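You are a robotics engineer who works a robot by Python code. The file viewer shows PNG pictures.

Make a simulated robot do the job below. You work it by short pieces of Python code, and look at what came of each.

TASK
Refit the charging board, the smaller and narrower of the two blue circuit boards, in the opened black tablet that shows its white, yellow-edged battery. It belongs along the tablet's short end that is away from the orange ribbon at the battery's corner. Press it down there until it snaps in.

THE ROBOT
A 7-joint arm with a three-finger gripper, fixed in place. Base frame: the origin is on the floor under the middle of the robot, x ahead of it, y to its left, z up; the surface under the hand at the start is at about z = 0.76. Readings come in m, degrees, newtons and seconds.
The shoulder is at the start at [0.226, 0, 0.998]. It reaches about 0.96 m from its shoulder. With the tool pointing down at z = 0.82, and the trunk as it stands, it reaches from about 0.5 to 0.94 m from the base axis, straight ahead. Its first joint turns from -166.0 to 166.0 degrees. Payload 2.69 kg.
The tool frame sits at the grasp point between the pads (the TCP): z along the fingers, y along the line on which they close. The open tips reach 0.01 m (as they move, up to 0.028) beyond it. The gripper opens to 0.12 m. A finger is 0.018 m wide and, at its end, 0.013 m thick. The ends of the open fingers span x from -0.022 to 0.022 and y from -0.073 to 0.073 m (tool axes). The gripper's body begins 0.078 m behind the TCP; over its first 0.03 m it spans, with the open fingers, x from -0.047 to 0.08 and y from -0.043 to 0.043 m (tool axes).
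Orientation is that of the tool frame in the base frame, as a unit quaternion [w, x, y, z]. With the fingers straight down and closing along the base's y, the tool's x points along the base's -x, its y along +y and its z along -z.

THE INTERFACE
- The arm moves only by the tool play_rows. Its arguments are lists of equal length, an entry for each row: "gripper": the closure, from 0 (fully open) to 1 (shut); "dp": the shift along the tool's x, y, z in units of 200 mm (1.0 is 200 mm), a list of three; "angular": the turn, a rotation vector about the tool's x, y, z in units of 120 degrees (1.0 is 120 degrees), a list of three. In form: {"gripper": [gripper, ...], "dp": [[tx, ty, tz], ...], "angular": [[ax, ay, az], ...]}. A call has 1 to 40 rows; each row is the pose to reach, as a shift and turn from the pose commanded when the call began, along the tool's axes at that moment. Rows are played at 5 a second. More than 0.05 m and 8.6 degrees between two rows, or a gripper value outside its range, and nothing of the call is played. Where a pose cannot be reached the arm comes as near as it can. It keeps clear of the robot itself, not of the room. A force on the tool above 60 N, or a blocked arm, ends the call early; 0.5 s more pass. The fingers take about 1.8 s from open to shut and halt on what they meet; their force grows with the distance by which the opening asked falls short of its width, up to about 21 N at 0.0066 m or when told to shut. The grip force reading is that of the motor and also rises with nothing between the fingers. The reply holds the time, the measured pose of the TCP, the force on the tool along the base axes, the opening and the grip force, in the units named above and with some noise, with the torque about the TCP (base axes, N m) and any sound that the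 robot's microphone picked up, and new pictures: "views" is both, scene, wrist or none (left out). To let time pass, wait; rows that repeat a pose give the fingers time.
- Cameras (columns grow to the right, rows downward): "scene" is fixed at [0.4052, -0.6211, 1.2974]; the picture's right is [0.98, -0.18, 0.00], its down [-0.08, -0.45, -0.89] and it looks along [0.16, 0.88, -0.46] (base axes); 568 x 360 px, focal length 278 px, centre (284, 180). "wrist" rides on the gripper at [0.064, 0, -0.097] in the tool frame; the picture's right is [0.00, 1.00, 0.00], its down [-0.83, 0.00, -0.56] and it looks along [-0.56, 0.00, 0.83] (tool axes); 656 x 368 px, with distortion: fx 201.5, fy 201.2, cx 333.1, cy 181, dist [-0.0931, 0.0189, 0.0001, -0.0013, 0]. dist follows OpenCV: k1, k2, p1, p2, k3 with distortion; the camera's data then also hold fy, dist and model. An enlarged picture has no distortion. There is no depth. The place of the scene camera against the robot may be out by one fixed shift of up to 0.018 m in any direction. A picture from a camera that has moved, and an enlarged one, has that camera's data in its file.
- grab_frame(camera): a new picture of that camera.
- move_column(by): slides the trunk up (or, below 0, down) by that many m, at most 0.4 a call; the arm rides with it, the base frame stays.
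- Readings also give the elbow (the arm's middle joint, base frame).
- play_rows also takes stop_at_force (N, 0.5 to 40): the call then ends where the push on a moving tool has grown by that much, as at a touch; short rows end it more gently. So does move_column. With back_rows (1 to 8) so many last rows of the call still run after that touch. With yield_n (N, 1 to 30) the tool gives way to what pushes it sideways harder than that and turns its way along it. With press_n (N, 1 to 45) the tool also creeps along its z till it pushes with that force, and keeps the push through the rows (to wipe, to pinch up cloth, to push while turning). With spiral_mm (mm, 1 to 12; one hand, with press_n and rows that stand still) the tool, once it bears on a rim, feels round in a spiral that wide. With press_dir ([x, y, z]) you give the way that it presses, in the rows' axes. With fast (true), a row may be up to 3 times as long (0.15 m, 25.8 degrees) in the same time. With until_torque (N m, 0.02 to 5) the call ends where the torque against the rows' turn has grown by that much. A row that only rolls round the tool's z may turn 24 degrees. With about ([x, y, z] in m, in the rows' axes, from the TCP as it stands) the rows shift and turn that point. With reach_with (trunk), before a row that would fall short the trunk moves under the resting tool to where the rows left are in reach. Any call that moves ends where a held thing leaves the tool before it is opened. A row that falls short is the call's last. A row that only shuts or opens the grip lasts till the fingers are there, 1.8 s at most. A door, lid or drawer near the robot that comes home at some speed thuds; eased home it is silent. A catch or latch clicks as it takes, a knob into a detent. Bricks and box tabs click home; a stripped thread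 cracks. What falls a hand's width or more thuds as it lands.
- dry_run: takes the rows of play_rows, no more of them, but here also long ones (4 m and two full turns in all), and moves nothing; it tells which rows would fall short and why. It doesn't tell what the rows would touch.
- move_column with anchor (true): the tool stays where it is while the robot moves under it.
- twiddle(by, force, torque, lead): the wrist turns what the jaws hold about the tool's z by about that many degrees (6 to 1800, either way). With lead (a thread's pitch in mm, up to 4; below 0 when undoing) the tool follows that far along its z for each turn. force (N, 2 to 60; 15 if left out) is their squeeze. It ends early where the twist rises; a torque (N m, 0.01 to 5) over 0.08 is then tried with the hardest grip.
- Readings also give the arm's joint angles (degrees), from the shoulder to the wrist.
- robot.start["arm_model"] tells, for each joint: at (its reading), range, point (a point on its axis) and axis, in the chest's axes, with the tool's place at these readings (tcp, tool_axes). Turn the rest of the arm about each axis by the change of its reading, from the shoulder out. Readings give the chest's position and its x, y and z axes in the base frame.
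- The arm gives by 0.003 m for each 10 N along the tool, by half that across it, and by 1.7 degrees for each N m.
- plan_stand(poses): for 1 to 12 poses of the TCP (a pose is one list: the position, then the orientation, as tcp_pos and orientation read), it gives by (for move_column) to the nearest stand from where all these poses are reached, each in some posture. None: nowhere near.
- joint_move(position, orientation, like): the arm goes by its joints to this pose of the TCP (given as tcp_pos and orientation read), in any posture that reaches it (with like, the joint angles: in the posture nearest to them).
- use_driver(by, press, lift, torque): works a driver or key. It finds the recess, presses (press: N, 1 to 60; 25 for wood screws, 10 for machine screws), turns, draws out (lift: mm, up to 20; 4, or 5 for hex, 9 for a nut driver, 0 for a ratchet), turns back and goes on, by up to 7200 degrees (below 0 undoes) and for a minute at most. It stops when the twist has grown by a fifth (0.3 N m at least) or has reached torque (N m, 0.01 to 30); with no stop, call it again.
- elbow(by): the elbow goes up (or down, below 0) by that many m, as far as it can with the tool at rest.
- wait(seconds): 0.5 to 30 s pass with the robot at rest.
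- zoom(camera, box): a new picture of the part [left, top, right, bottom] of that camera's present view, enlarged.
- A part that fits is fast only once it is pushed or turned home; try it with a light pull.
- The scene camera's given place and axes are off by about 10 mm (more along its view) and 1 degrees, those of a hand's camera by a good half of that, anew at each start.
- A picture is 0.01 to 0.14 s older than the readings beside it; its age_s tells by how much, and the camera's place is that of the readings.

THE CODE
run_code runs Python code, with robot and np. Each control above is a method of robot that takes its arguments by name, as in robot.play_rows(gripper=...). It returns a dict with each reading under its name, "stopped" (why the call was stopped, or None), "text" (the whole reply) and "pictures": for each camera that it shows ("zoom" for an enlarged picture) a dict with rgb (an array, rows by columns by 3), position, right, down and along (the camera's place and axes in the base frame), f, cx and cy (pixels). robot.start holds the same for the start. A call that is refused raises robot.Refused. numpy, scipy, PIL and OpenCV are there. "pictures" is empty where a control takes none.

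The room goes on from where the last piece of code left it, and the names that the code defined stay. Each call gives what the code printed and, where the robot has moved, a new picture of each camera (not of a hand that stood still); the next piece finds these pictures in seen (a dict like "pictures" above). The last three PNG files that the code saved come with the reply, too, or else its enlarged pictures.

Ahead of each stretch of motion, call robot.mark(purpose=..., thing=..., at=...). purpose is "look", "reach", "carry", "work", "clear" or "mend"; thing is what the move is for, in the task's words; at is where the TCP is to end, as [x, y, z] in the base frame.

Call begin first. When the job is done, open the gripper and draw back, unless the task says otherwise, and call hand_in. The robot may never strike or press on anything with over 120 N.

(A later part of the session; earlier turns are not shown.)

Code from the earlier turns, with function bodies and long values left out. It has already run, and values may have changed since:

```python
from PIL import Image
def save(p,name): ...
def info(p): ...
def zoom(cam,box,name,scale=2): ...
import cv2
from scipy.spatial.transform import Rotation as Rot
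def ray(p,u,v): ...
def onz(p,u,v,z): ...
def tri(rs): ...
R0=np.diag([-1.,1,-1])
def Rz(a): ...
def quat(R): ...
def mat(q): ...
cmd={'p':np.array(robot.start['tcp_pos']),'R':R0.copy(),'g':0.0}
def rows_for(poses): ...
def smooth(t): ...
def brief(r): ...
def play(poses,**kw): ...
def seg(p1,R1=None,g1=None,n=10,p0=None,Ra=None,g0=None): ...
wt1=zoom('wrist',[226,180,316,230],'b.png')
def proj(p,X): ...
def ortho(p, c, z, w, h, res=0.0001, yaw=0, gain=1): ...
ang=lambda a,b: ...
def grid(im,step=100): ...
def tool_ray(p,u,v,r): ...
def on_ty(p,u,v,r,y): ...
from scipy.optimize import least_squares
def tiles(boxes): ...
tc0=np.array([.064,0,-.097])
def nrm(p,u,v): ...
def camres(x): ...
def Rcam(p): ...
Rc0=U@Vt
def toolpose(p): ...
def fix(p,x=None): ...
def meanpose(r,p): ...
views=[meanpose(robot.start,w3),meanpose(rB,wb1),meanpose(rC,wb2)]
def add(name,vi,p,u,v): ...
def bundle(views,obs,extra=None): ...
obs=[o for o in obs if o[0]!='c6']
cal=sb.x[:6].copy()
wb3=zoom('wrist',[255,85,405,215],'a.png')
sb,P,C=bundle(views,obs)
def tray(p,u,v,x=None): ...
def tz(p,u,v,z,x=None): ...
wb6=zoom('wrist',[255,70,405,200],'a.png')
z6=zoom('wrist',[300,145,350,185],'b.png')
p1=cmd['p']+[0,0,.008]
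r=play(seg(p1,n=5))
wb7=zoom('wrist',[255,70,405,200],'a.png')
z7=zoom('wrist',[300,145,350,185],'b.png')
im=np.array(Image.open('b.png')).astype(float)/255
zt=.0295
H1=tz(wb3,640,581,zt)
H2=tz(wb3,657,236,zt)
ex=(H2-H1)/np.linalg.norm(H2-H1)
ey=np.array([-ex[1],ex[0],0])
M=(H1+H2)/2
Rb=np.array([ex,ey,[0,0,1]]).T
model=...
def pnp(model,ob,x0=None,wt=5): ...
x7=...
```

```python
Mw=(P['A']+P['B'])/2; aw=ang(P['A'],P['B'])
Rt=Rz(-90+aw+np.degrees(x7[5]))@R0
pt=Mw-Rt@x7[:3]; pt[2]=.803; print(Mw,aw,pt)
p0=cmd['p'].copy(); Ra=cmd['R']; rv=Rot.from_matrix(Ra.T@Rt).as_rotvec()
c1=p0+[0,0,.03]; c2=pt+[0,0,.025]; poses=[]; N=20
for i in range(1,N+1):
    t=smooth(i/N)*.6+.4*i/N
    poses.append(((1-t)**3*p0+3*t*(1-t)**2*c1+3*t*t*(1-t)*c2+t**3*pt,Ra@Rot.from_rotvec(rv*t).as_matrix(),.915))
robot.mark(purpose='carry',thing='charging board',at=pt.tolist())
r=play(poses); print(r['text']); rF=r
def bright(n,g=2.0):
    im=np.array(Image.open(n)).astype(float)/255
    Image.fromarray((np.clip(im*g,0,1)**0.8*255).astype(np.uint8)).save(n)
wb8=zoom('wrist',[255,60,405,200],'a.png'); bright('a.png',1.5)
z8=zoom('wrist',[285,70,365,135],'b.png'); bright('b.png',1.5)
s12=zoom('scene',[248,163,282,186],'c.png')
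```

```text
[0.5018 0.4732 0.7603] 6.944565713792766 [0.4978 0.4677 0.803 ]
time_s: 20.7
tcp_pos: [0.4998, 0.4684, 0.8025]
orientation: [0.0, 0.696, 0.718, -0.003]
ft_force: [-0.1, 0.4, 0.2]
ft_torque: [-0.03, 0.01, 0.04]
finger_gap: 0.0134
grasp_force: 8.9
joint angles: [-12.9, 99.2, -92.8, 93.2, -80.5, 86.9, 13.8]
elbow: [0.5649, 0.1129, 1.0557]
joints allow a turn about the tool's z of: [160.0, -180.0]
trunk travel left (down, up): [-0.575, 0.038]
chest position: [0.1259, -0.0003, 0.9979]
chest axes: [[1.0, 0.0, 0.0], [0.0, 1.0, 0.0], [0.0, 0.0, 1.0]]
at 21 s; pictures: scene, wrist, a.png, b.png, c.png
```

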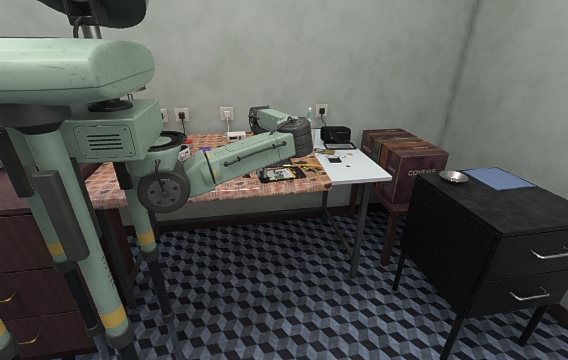

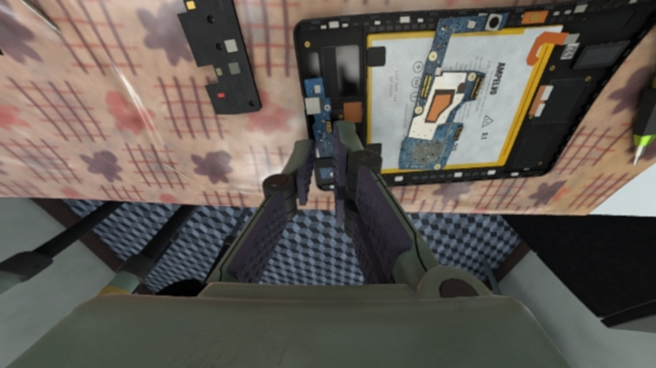

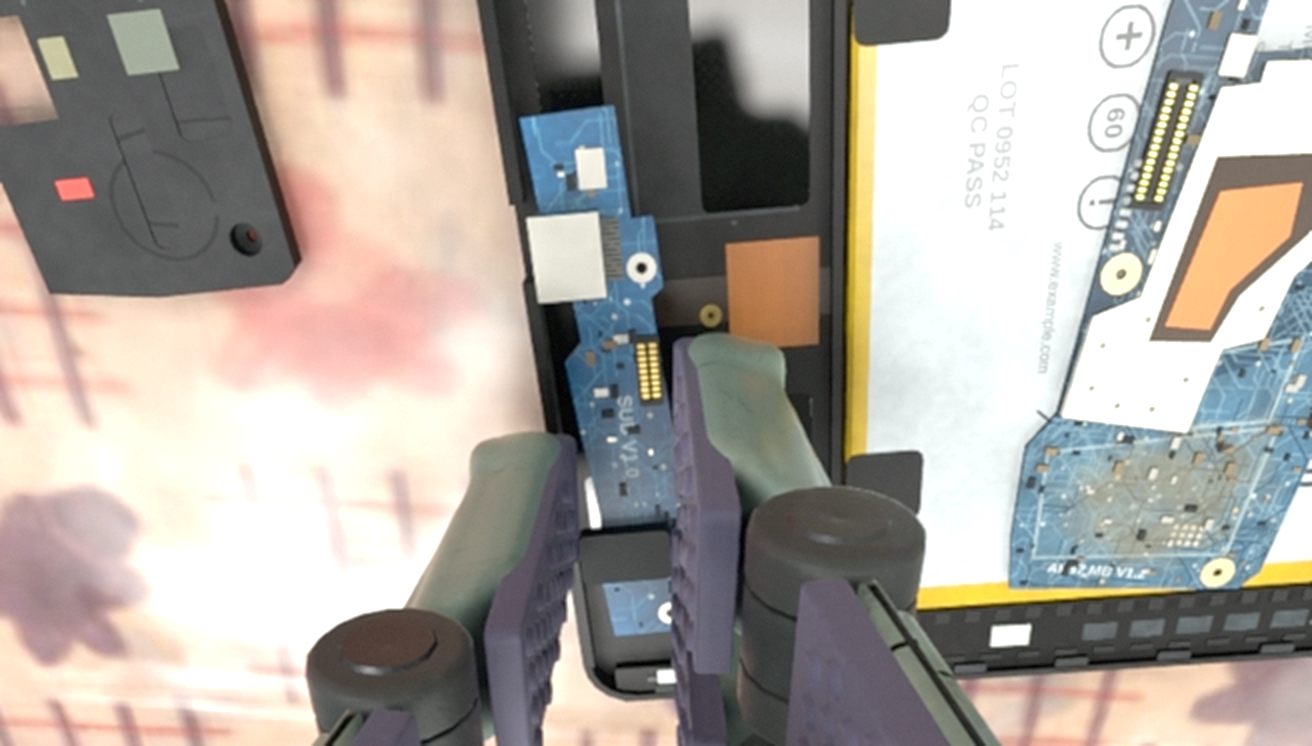

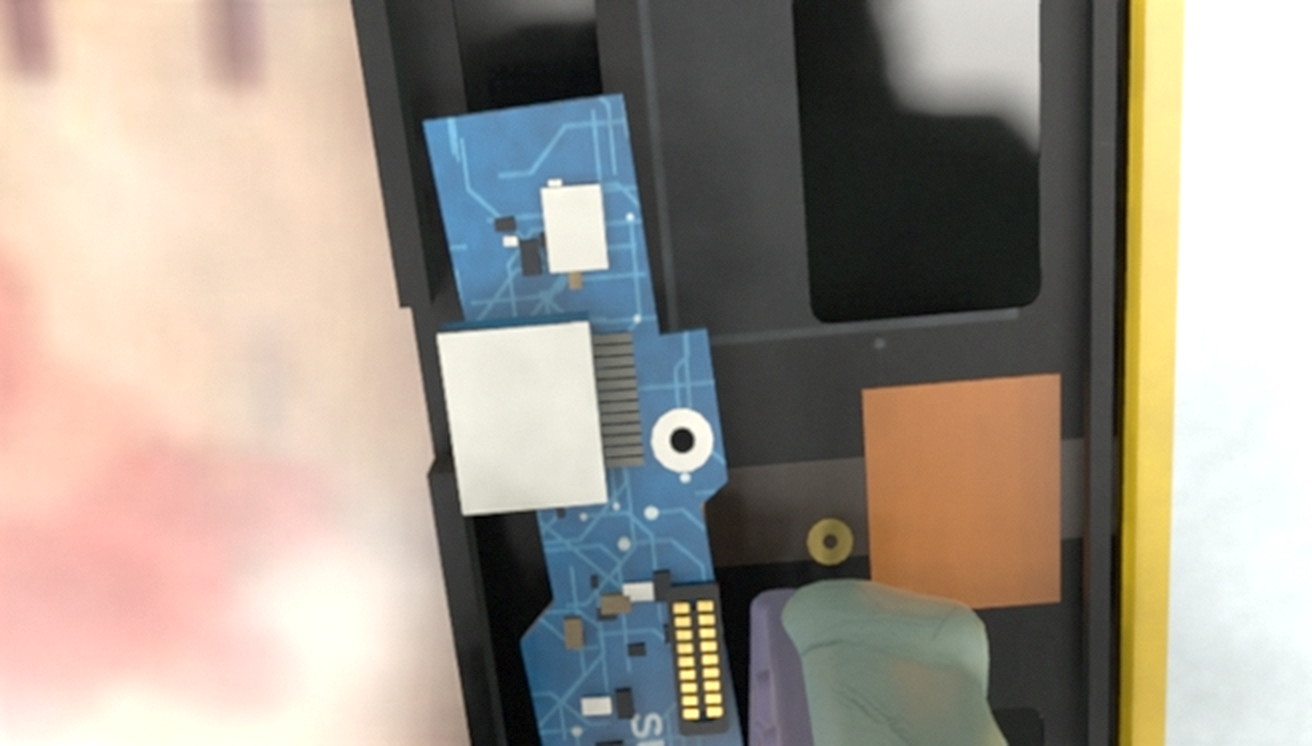

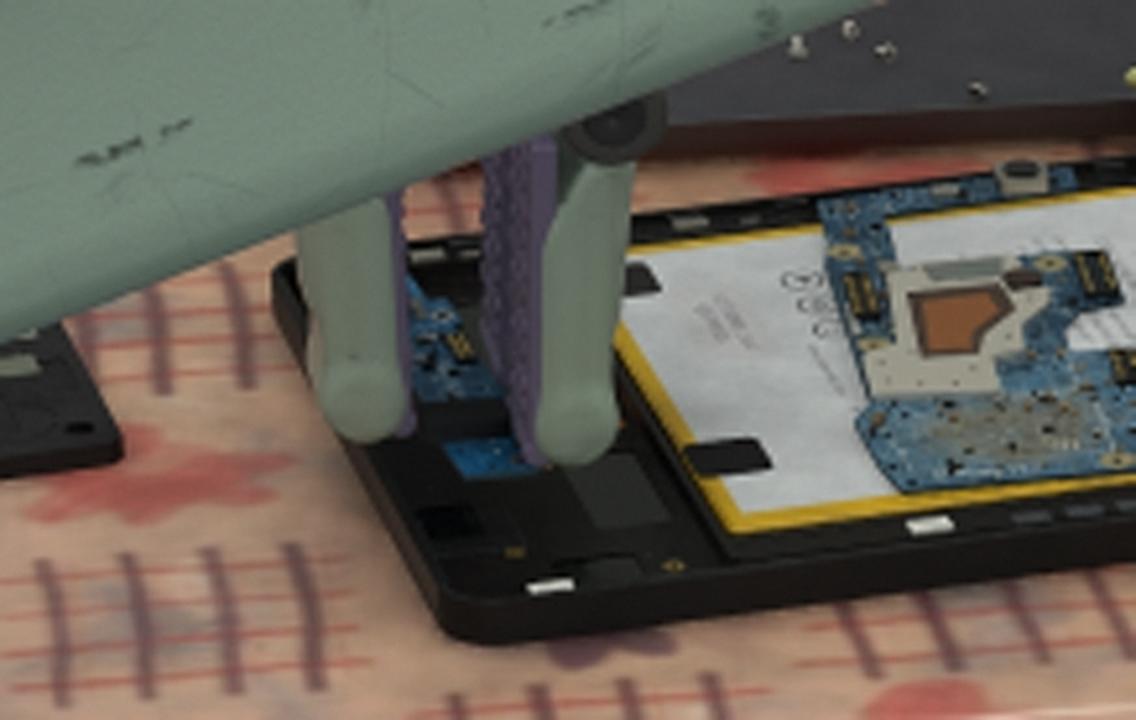

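```python
z9=zoom('wrist',[285,10,395,80],'a.png'); bright('a.png',2)
z10=zoom('wrist',[300,145,390,195],'b.png'); bright('b.png',2)
im=Image.fromarray(wt1['rgb']); im=im.resize((im.width*2,im.height*2),Image.LANCZOS).crop((620,180,1200,520)).resize((1450,850),Image.LANCZOS); im.save('c.png'); bright('c.png',2)
```

```text
at 21 s; pictures: a.png, b.png, c.png
```

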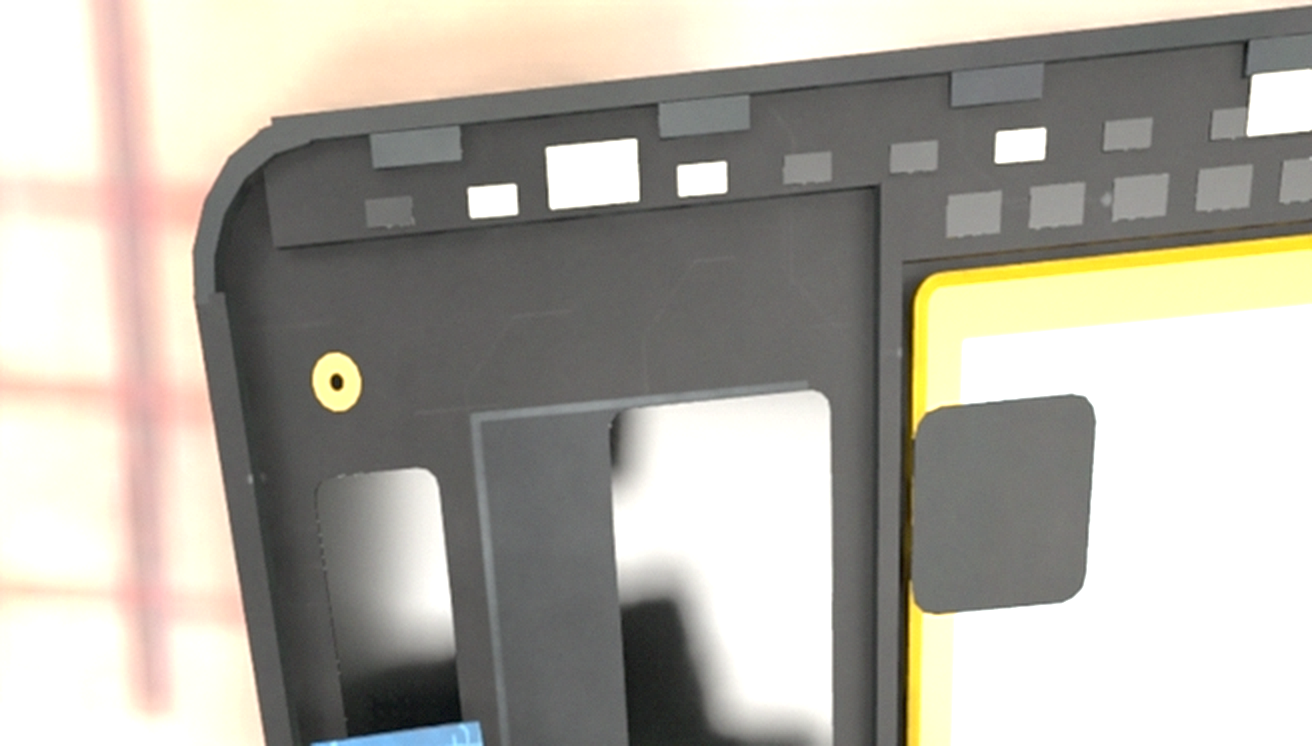

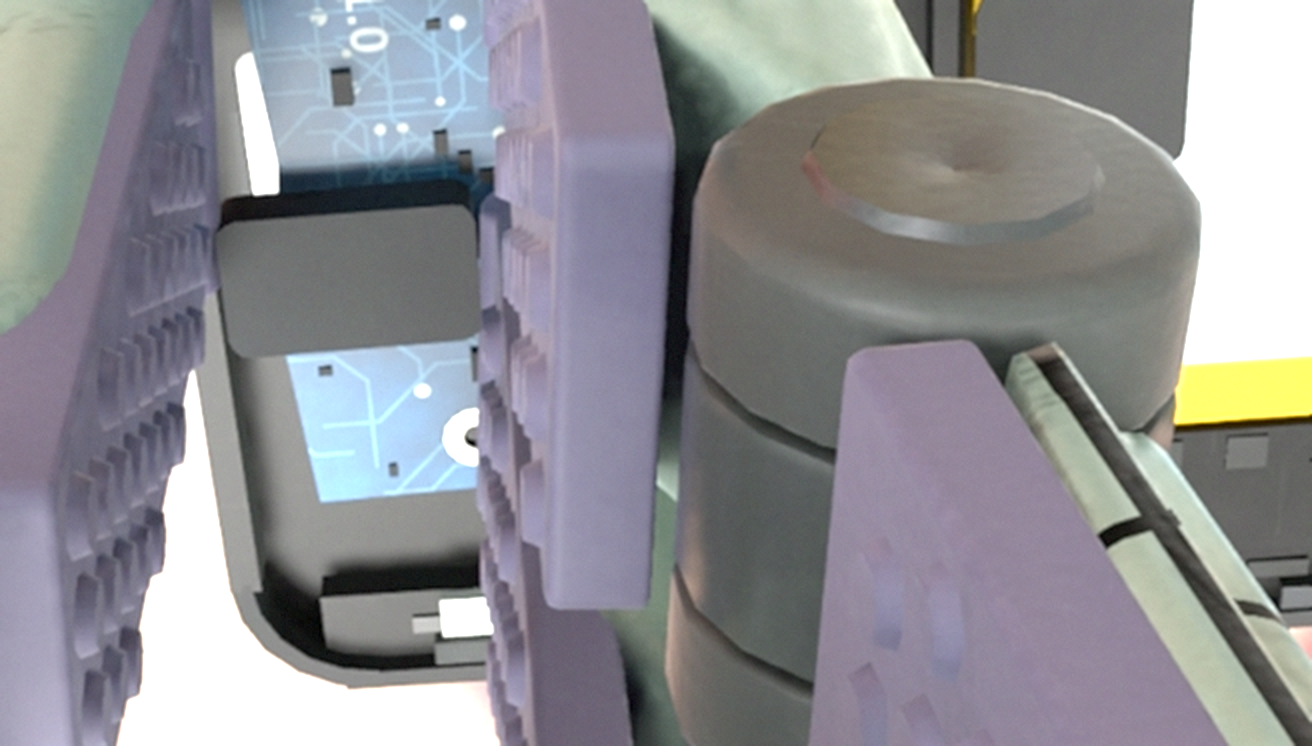

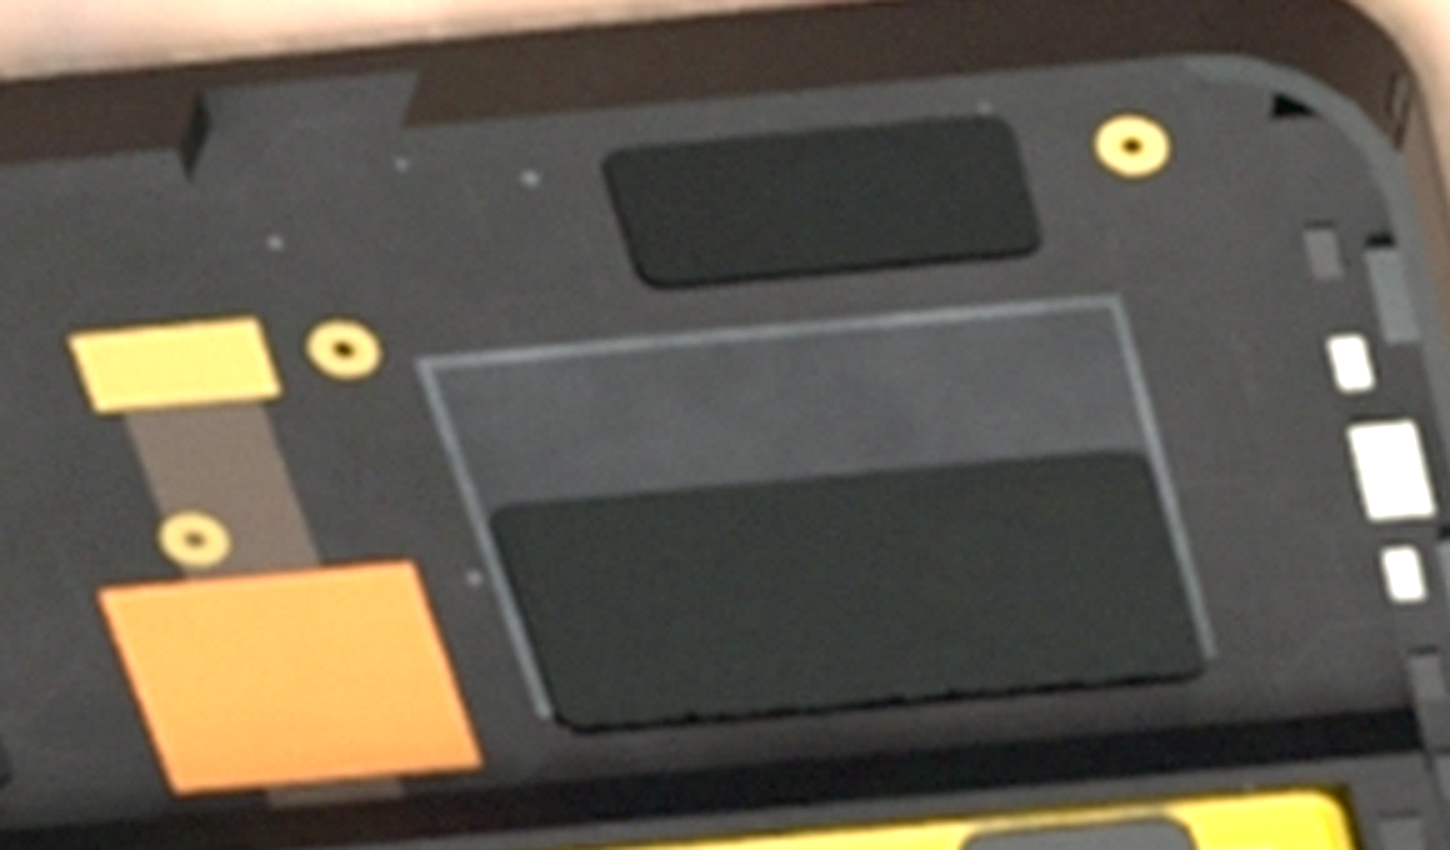

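```python
cc=lambda u,v:(620+u/2.5,180+v/2.5)
views.append(meanpose(rF,z8))
add('C',4,z9,337,381); add('F',4,z8,830,541)
for nm,a,p,b in [('dot',cc(475,578),z8,(879,344)),('fr',cc(1120,295),z9,(471,414)),('o1',cc(414,561),z8,(862,389)),('o2',cc(483,765),z8,(1060,374)),('o3',cc(175,796),z8,(1060,601)),('n1',cc(404,128),z8,(399,307)),('n2',cc(177,147),z8,(428,476)),('n1b',cc(420,70),z8,(411,308)),('w1',cc(1392,470),z9,(592,174)),('w2',(150,376),z10,(440,599))]:
    add(nm,1,wt1,*a); add(nm,4,p,*b)
sb,P,C=bundle(views,obs)
print(sb.cost,sb.x[:3]*1000,np.degrees(sb.x[3:6]),sb.x[6:9]*1000); print(sb.x[9:39].reshape(5,6)*1000)
Mw=(P['A']+P['B'])/2; aw=ang(P['A'],P['B']); Rw=Rz(-90+aw)@R0
tab={n:Rw.T@(P[n]-Mw) for n in P if n[0] not in 'hc'}
for n in tab: print(n,P[n],tab[n]*1000)
print(P['h1'],aw)
cal=sb.x[:6].copy()
k=np.linalg.norm(P['A']-P['B'])/np.linalg.norm(model['h1']-model['h2']); print(k); model={n:v*k for n,v in model.items()}
xs=np.r_[C[4][3].T@(Mw-C[4][2]),Rot.from_matrix(C[4][3].T@Rw).as_rotvec()]; print('seat',xs[:3]*1000,np.degrees(xs[3:]))
x8=pnp(model,[('c1',z10,(321,502)),('h2',z8,(682,440)),('c2',z8,(423,121)),('c3',z8,(623,94)),('c4',z8,(707,328)),('c5',z8,(521,639)),('u1',z8,(438,334)),('u2',z8,(463,516)),('u3',z8,(589,322)),('u4',z8,(607,502))])
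print(C[4][2],C[4][3],cmd)
```

```text
17.0574926465153 [-2.679   4.5728 -2.0029] [-0.3594 -0.2848 -0.8105] [27.8698  0.2133 -0.0635]
[[-0.0078 -0.0739  0.1754 -0.059  -0.4673 -0.3899]
 [ 0.1423  0.2093 -0.4503  1.1092  0.9132  0.1908]
 [-0.0872 -0.5485  0.5902 -0.6655  0.0354  0.1612]
 [-0.1007  0.4056 -0.5511  0.6118  0.3421  0.1791]
 [ 0.0534  0.0075  0.2359 -0.762  -0.2999 -0.494 ]]
A [0.5051 0.449  0.7598] [-24.6938  -0.       0.0038]
B [0.4992 0.4981 0.7598] [24.6938 -0.     -0.0038]
C [0.4875 0.5334 0.7598] [61.1275 -7.2799  0.0037]
D [0.5261 0.4415 0.7598] [-34.722   19.9279  -0.0018]
E [0.5119 0.4759 0.7598] [1.1957 9.9788 0.0008]
F [0.5102 0.49   0.7598] [15.3284  9.9894  0.0106]
dot [0.5124 0.502  0.7597] [26.9901 13.6365  0.1461]
fr [0.4959 0.5321 0.7597] [58.8322  0.8374  0.132 ]
n1 [0.4838 0.5036 0.7638] [ 32.0711 -14.5763  -3.947 ]
n1b [0.484  0.5029 0.7596] [ 31.282  -14.5059   0.2286]
n2 [0.4851 0.4939 0.7635] [ 22.2712 -14.4475  -3.6906]
o1 [0.5116 0.4993 0.7595] [24.4182 12.4875  0.3115]
o2 [0.5237 0.5008 0.7597] [24.4192 24.6683  0.1295]
o3 [0.5254 0.4868 0.7601] [10.3906 24.6815 -0.2216]
w1 [0.5029 0.5438 0.763 ] [69.6061  9.2288 -3.1207]
w2 [0.505  0.4323 0.7629] [-41.3293  -2.0943  -3.0848]
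[0.373  0.6684 0.7578] 6.921969944085056
1.0047717654675288
seat [ 4.3342  2.8452 42.7996] [-0.3403  0.2703 -5.1804]
pos [ 5.1692  4.2326 29.5818] rot [ 1.6522 -0.1675 -4.8601] cost 6.8
[0.4997 0.4694 0.8027] [[-0.0304  0.9995 -0.0056]
 [ 0.9995  0.0304 -0.0052]
 [-0.005  -0.0057 -1.    ]] {'p': array([0.4978, 0.4677, 0.803 ]), 'R': array([[-0.0347,  0.9994, -0.    ],
       [ 0.9994,  0.0347,  0.    ],
       [-0.    ,  0.    , -1.    ]]), 'g': 0.915}
at 21 s; pictures: none, as the robot has not moved
```

```python
p1=cmd['p']+[-.0011,-.00095,-.008]; R1=Rz(.32)@cmd['R']
robot.mark(purpose='carry',thing='charging board',at=p1.tolist())
r=play(seg(p1,R1,n=5),stop_at_force=2.5); print(r['text']); rG=r
zA=zoom('wrist',[285,70,365,135],'a.png'); bright('a.png',1.5)
zB=zoom('wrist',[285,10,395,80],'b.png'); bright('b.png',2)
zC=zoom('wrist',[300,145,390,195],'c.png'); bright('c.png',2)
```

```text
time_s: 22.1
tcp_pos: [0.4974, 0.4666, 0.7951]
orientation: [-0.001, 0.693, 0.721, -0.004]
ft_force: [0.3, -1.0, 0.4]
ft_torque: [0.0, 0.03, 0.04]
finger_gap: 0.0134
grasp_force: 8.3
joint angles: [-12.7, 98.7, -93.4, 94.0, -81.2, 86.2, 13.9]
elbow: [0.5672, 0.1111, 1.0518]
joints allow a turn about the tool's z of: [160.0, -180.0]
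trunk travel left (down, up): [-0.575, 0.038]
chest position: [0.1259, -0.0003, 0.9979]
chest axes: [[1.0, 0.0, 0.0], [0.0, 1.0, 0.0], [0.0, 0.0, 1.0]]
at 22 s; pictures: scene, wrist, a.png, b.png, c.png
```

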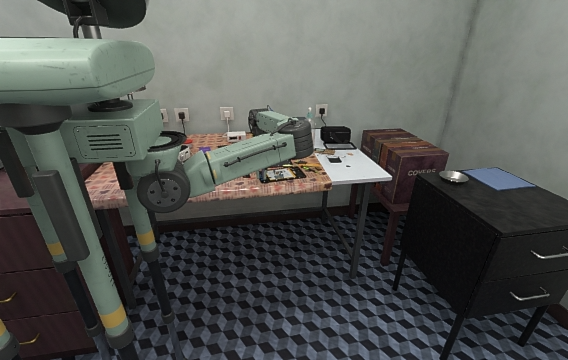

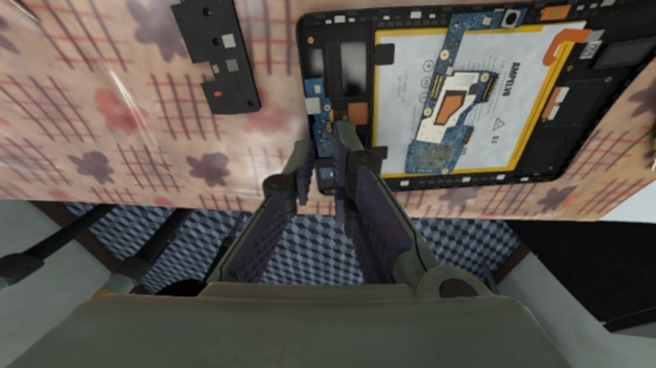

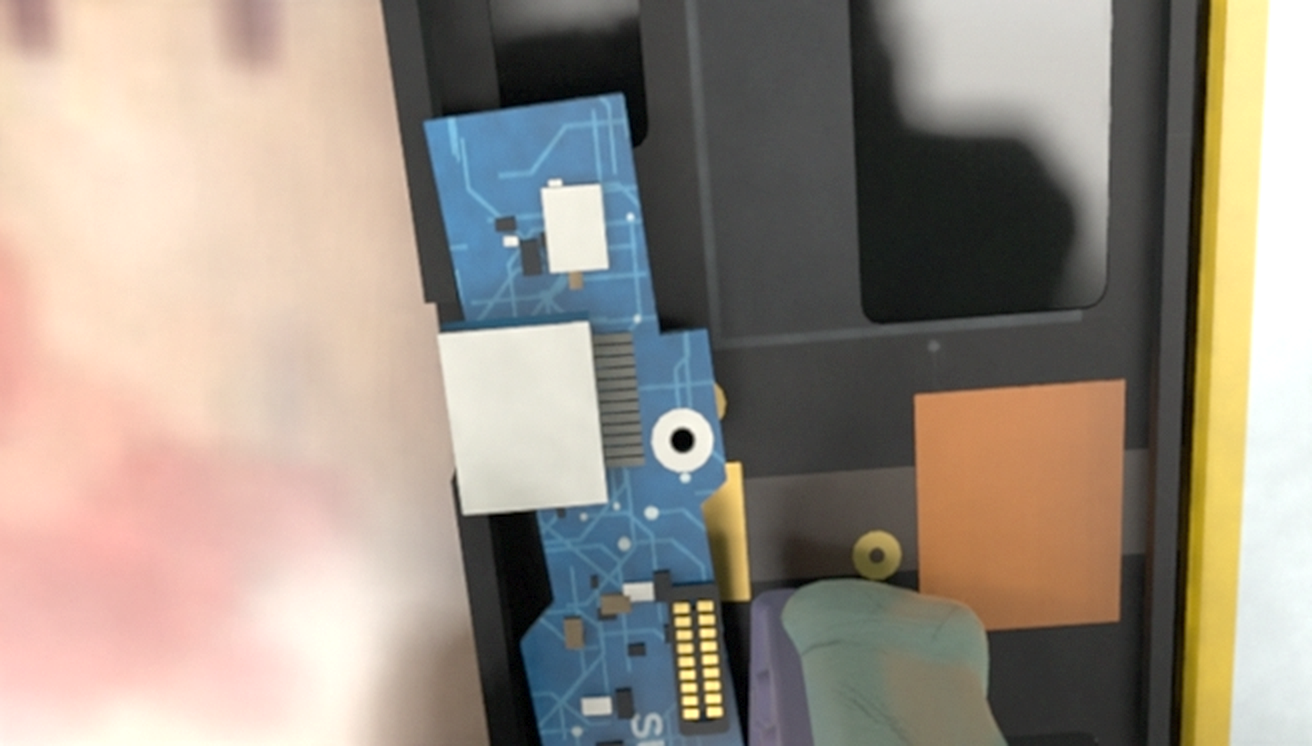

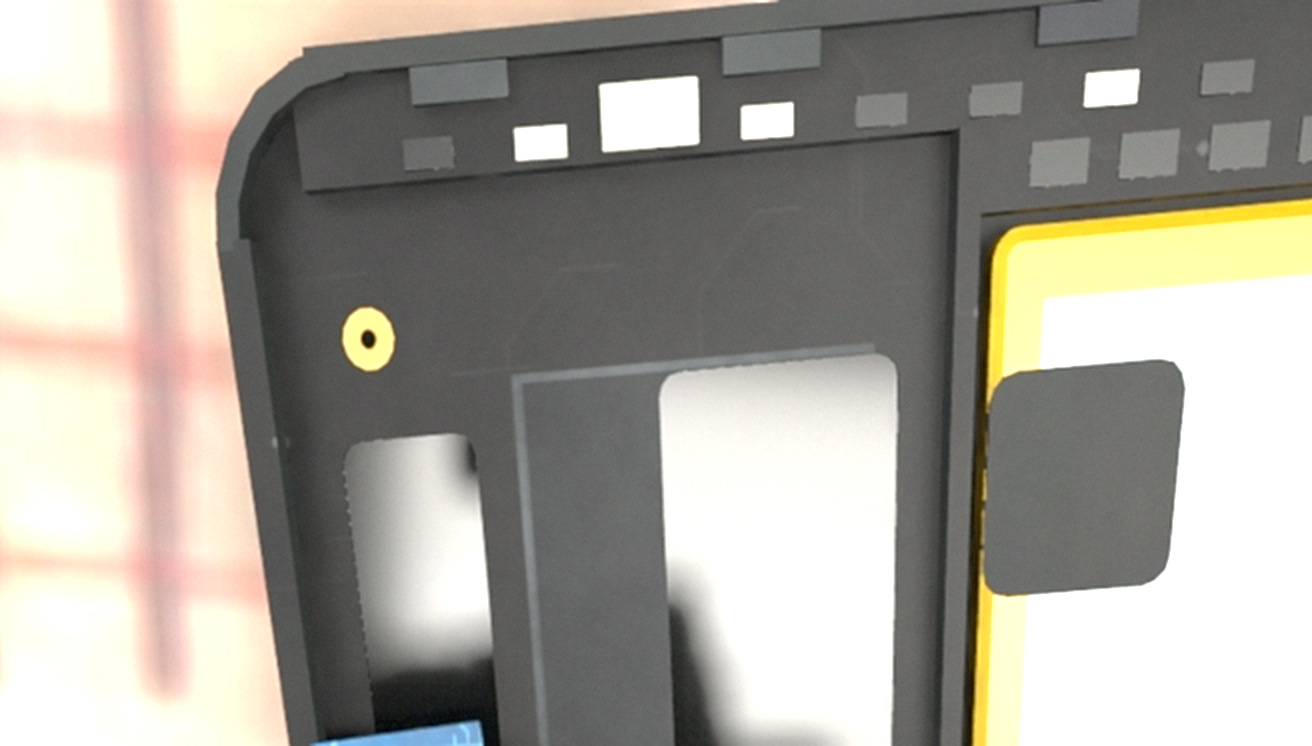

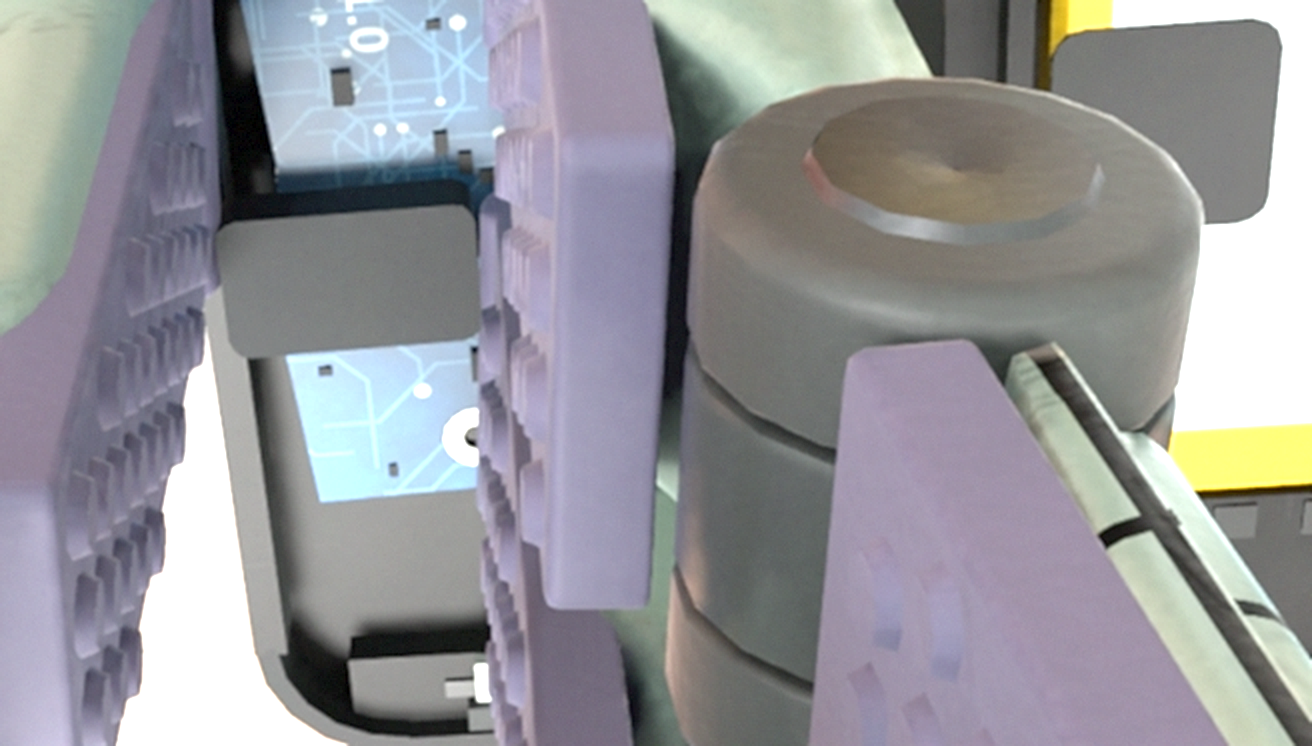

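```python
xs=pnp(tab,[('C',zB,(368,339)),('F',zA,(877,555)),('dot',zA,(934,346)),('fr',zB,(512,376)),('o1',zA,(914,395)),('o2',zA,(1126,379)),('o3',zA,(1120,621)),('n1',zA,(424,303)),('n2',zA,(451,485)),('w1',zB,(649,114)),('w2',zC,(474,664))],x0=xs)
d=xs[:3]-x8[:3]; print(d*1000, mat(rG['orientation'])@d*1000)
def rel(xs,xb):
    Rs=Rot.from_rotvec(xs[3:]).as_matrix(); Rb=Rot.from_rotvec(xb[3:]).as_matrix()
    print('board in seat frame',Rs.T@(xb[:3]-xs[:3])*1000,Rot.from_matrix(Rs.T@Rb).as_rotvec(degrees=True))
rel(xs,x8)
```

```text
pos [ 6.0737  5.1701 34.1418] rot [-0.095   0.3903 -4.7034] cost 1.5
[0.9044 0.9375 4.56  ] [ 0.8691  0.9208 -4.5703]
board in seat frame [-0.7938 -0.9997 -4.5674] [ 1.7687 -0.4853 -0.1515]
at 22 s; pictures: none, as the robot has not moved
```

```python
p1=cmd['p']+[.0011,.0009,-.0006]
robot.mark(purpose='carry',thing='charging board',at=p1.tolist())
r=play([(cmd['p']+[.0008,.0007,0],cmd['R'],.915),(p1,cmd['R'],.915)]); print(r['text'])
boxes={'A':[285,70,365,135],'B':[285,10,395,80],'C':[300,145,390,195]}
ref={'A':zA,'B':zB,'C':zC}
tref=[('C','B',(368,339)),('F','A',(877,555)),('dot','A',(934,346)),('fr','B',(512,376)),('o1','A',(914,395)),('o2','A',(1126,379)),('o3','A',(1120,621)),('w1','B',(649,114))]
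bref=[('c1','C',(321,502)),('h2','A',(682,440)),('c2','A',(423,121)),('c3','A',(623,94)),('c4','A',(707,328)),('c5','A',(521,639)),('u3','A',(589,322)),('u4','A',(607,502))]
def track(refs,new,h=12,s=40):
    out=[]
    for nm,k,(u,v) in refs:
        hh=30 if nm=='w1' else h
        a=np.pad(cv2.cvtColor(ref[k]['rgb'],cv2.COLOR_RGB2GRAY),100,mode='edge'); b=np.pad(cv2.cvtColor(new[k]['rgb'],cv2.COLOR_RGB2GRAY),100,mode='edge')
        U,V=int(u/2)+100,int(v/2)+100
        m=cv2.matchTemplate(b[V-hh-s:V+hh+s,U-hh-s:U+hh+s],a[V-hh:V+hh,U-hh:U+hh],cv2.TM_CCOEFF_NORMED)
        j,i=np.unravel_index(m.argmax(),m.shape); out.append((nm,new[k],(u+2*(i-s),v+2*(j-s)))); print(nm,i-s,j-s,round(float(m.max()),2),end='; ')
    print(); return out
def measure():
    global xs,xb,new
    new={k:zoom('wrist',boxes[k],k.lower()+'.png') for k in boxes}
    for k in 'abc': bright(k+'.png',1.7)
    xs=pnp(tab,track(tref,new),x0=xs,wt=.4); xb=pnp(model,track(bref,new),x0=x8); rel(xs,xb)
measure()
```

```text
time_s: 22.6
tcp_pos: [0.4982, 0.4671, 0.7957]
orientation: [-0.001, 0.694, 0.72, -0.004]
ft_force: [-0.4, 0.2, 0.2]
ft_torque: [0.02, 0.0, 0.0]
finger_gap: 0.0134
grasp_force: 8.3
joint angles: [-12.8, 98.6, -93.4, 93.7, -81.2, 86.2, 13.7]
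elbow: [0.5672, 0.1111, 1.0518]
joints allow a turn about the tool's z of: [170.0, -180.0]
trunk travel left (down, up): [-0.575, 0.038]
chest position: [0.1259, -0.0003, 0.9979]
chest axes: [[1.0, 0.0, 0.0], [0.0, 1.0, 0.0], [0.0, 0.0, 1.0]]
C -12 7 0.98; F 37 8 0.65; dot -12 6 0.96; fr -12 7 0.98; o1 -12 6 0.99; o2 -13 6 1.0; o3 -12 5 0.99; w1 -13 8 0.99; 
pos [ 5.3154  5.3739 32.905 ] rot [ 1.3946 -0.1451 -6.1205] cost 1216.9
c1 0 0 0.99; h2 0 0 1.0; c2 0 0 0.89; c3 0 0 0.94; c4 0 0 0.97; c5 0 0 0.93; u3 0 0 1.0; u4 0 0 1.0; 
pos [ 5.2082  4.2309 29.4329] rot [ 1.6499  0.0433 -4.8547] cost 5.5
board in seat frame [ 0.011  -1.2324 -3.443 ] [0.2459 0.2171 1.2629]
at 23 s; pictures: scene, wrist, a.png, b.png, c.png
```

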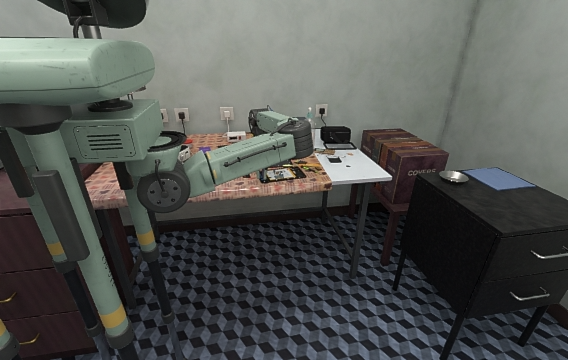

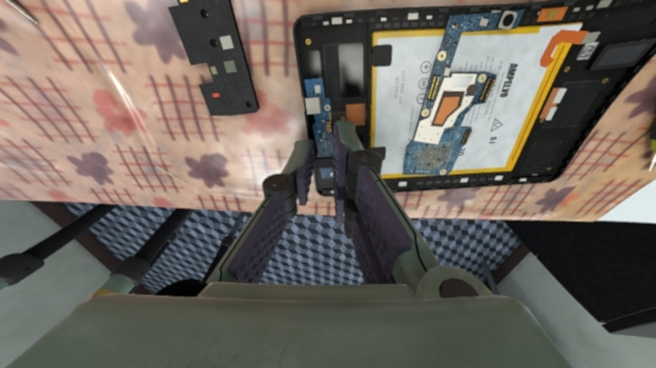

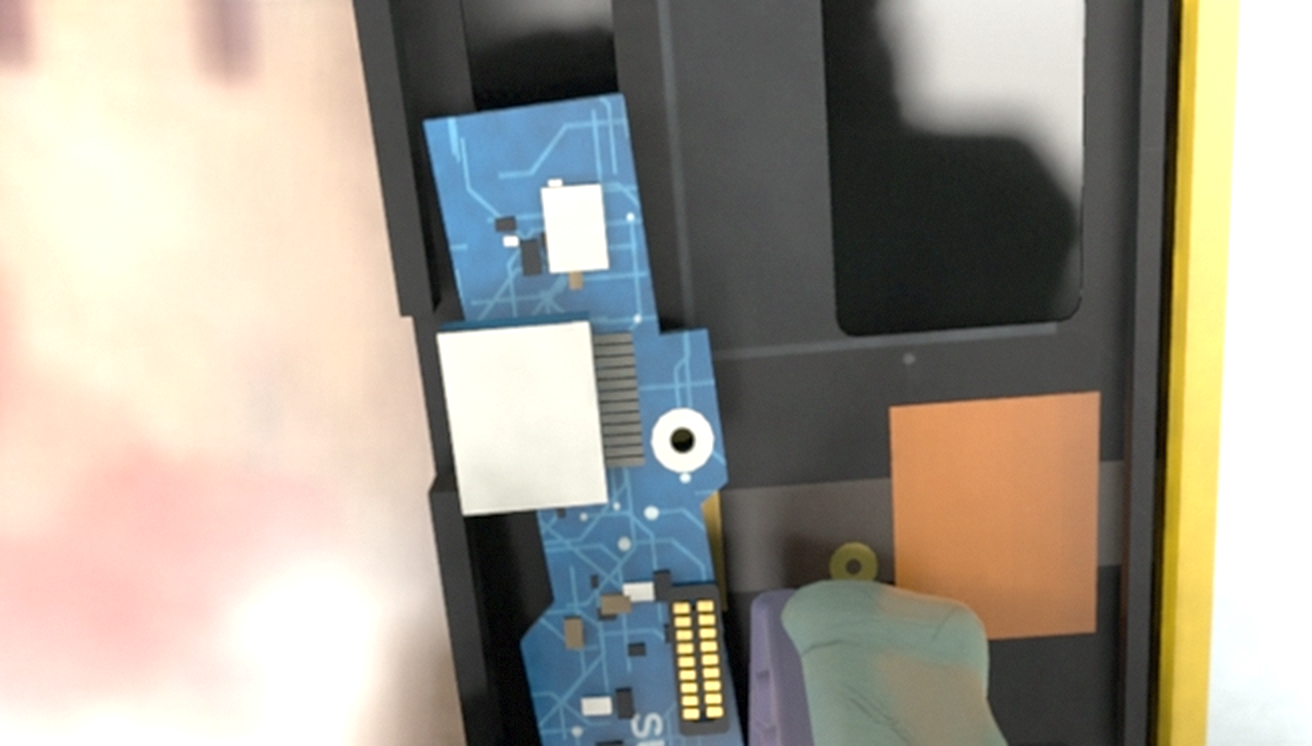

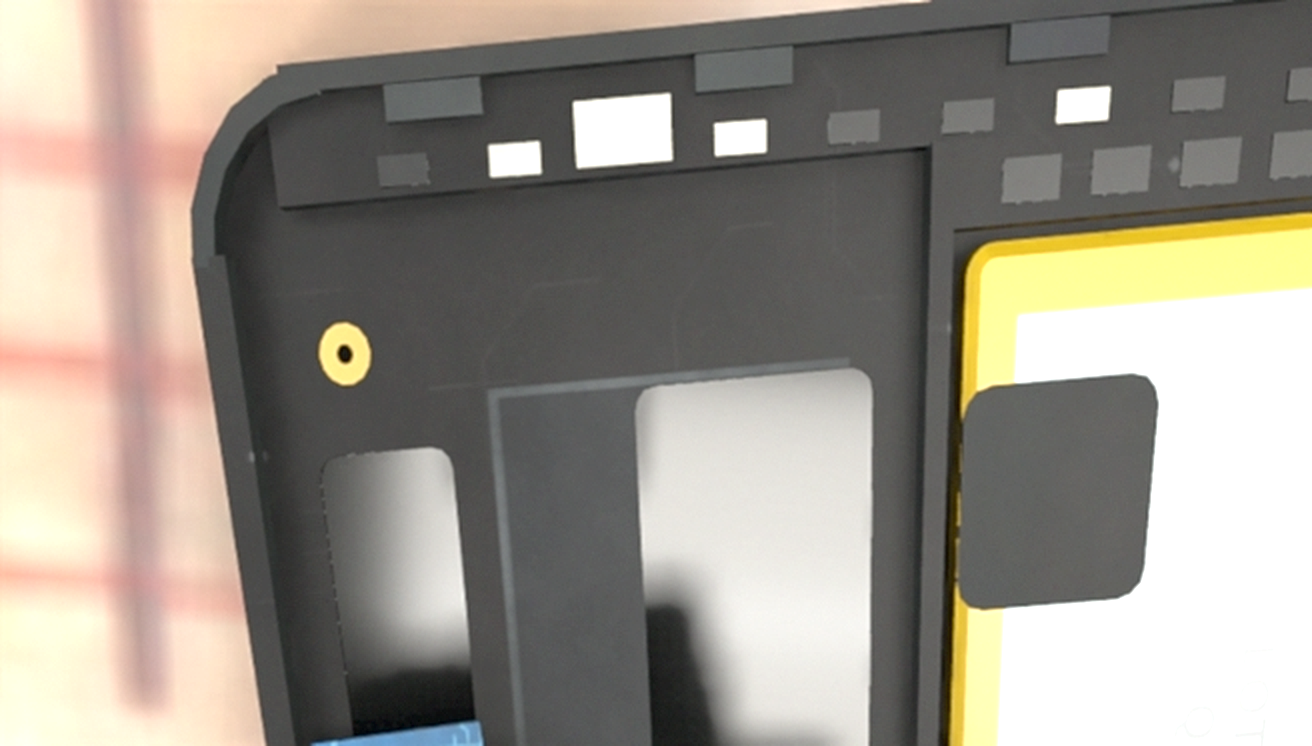

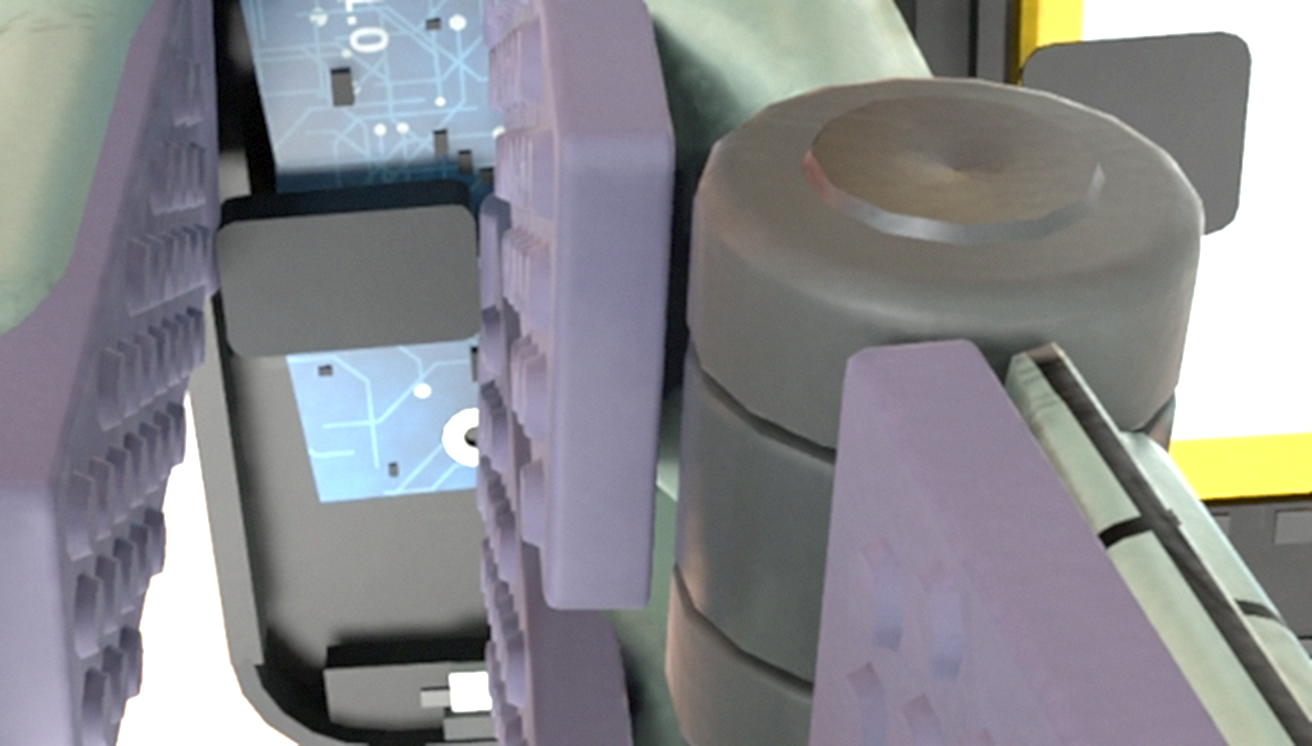

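```python
tref=[t for t in tref if t[0]!='F']
xs=pnp(tab,track(tref,new),x0=xs,wt=.4); rel(xs,xb)
p0=cmd['p'].copy()
robot.mark(purpose='carry',thing='charging board',at=(p0+[0,0,-.003]).tolist())
r=play([(p0+[0,0,-.0005*i],cmd['R'],.915) for i in range(1,11)],stop_at_force=2.0); print(r['text'])
measure()
s12=zoom('scene',[248,163,282,186],'b.png')
```

```text
C -12 7 0.98; dot -12 6 0.96; fr -12 7 0.98; o1 -12 6 0.99; o2 -13 6 1.0; o3 -12 5 0.99; w1 -13 8 0.99; 
pos [ 5.3926  3.8344 33.967 ] rot [ 0.1317  0.0843 -4.7663] cost 0.9
board in seat frame [-0.2096  0.3697 -4.5352] [ 1.5182  0.0221 -0.0876]
time_s: 23.9
tcp_pos: [0.5003, 0.4679, 0.7932]
orientation: [-0.001, 0.693, 0.721, -0.003]
ft_force: [-0.3, 0.5, 0.1]
ft_torque: [-0.02, -0.01, -0.01]
finger_gap: 0.0134
grasp_force: 8.5
joint angles: [-12.9, 98.6, -93.5, 93.5, -81.3, 86.2, 13.6]
elbow: [0.5639, 0.1156, 1.0492]
joints allow a turn about the tool's z of: [170.0, -180.0]
trunk travel left (down, up): [-0.575, 0.038]
chest position: [0.1259, -0.0003, 0.9979]
chest axes: [[1.0, 0.0, 0.0], [0.0, 1.0, 0.0], [0.0, 0.0, 1.0]]
stopped in row 4: the force on the tool changed by as much as was asked; the commanded pose now lies on the row's line, as far along as the tool got
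C -16 12 0.98; dot -16 13 0.98; fr -15 12 0.96; o1 -16 13 0.99; o2 -16 13 0.99; o3 -15 12 0.99; w1 -17 13 0.99; 
pos [ 4.8723  3.3378 32.9744] rot [ 0.0517  0.0331 -4.6751] cost 0.9
c1 0 0 0.98; h2 0 0 1.0; c2 0 0 0.83; c3 0 0 0.95; c4 0 0 0.98; c5 0 0 0.9; u3 0 0 1.0; u4 0 0 1.0; 
pos [ 5.2082  4.2309 29.4329] rot [ 1.6499  0.0433 -4.8547] cost 5.5
board in seat frame [ 0.2642  0.9144 -3.5421] [ 1.5961  0.0753 -0.1794]
at 24 s; pictures: scene, wrist, a.png, c.png, b.png
```

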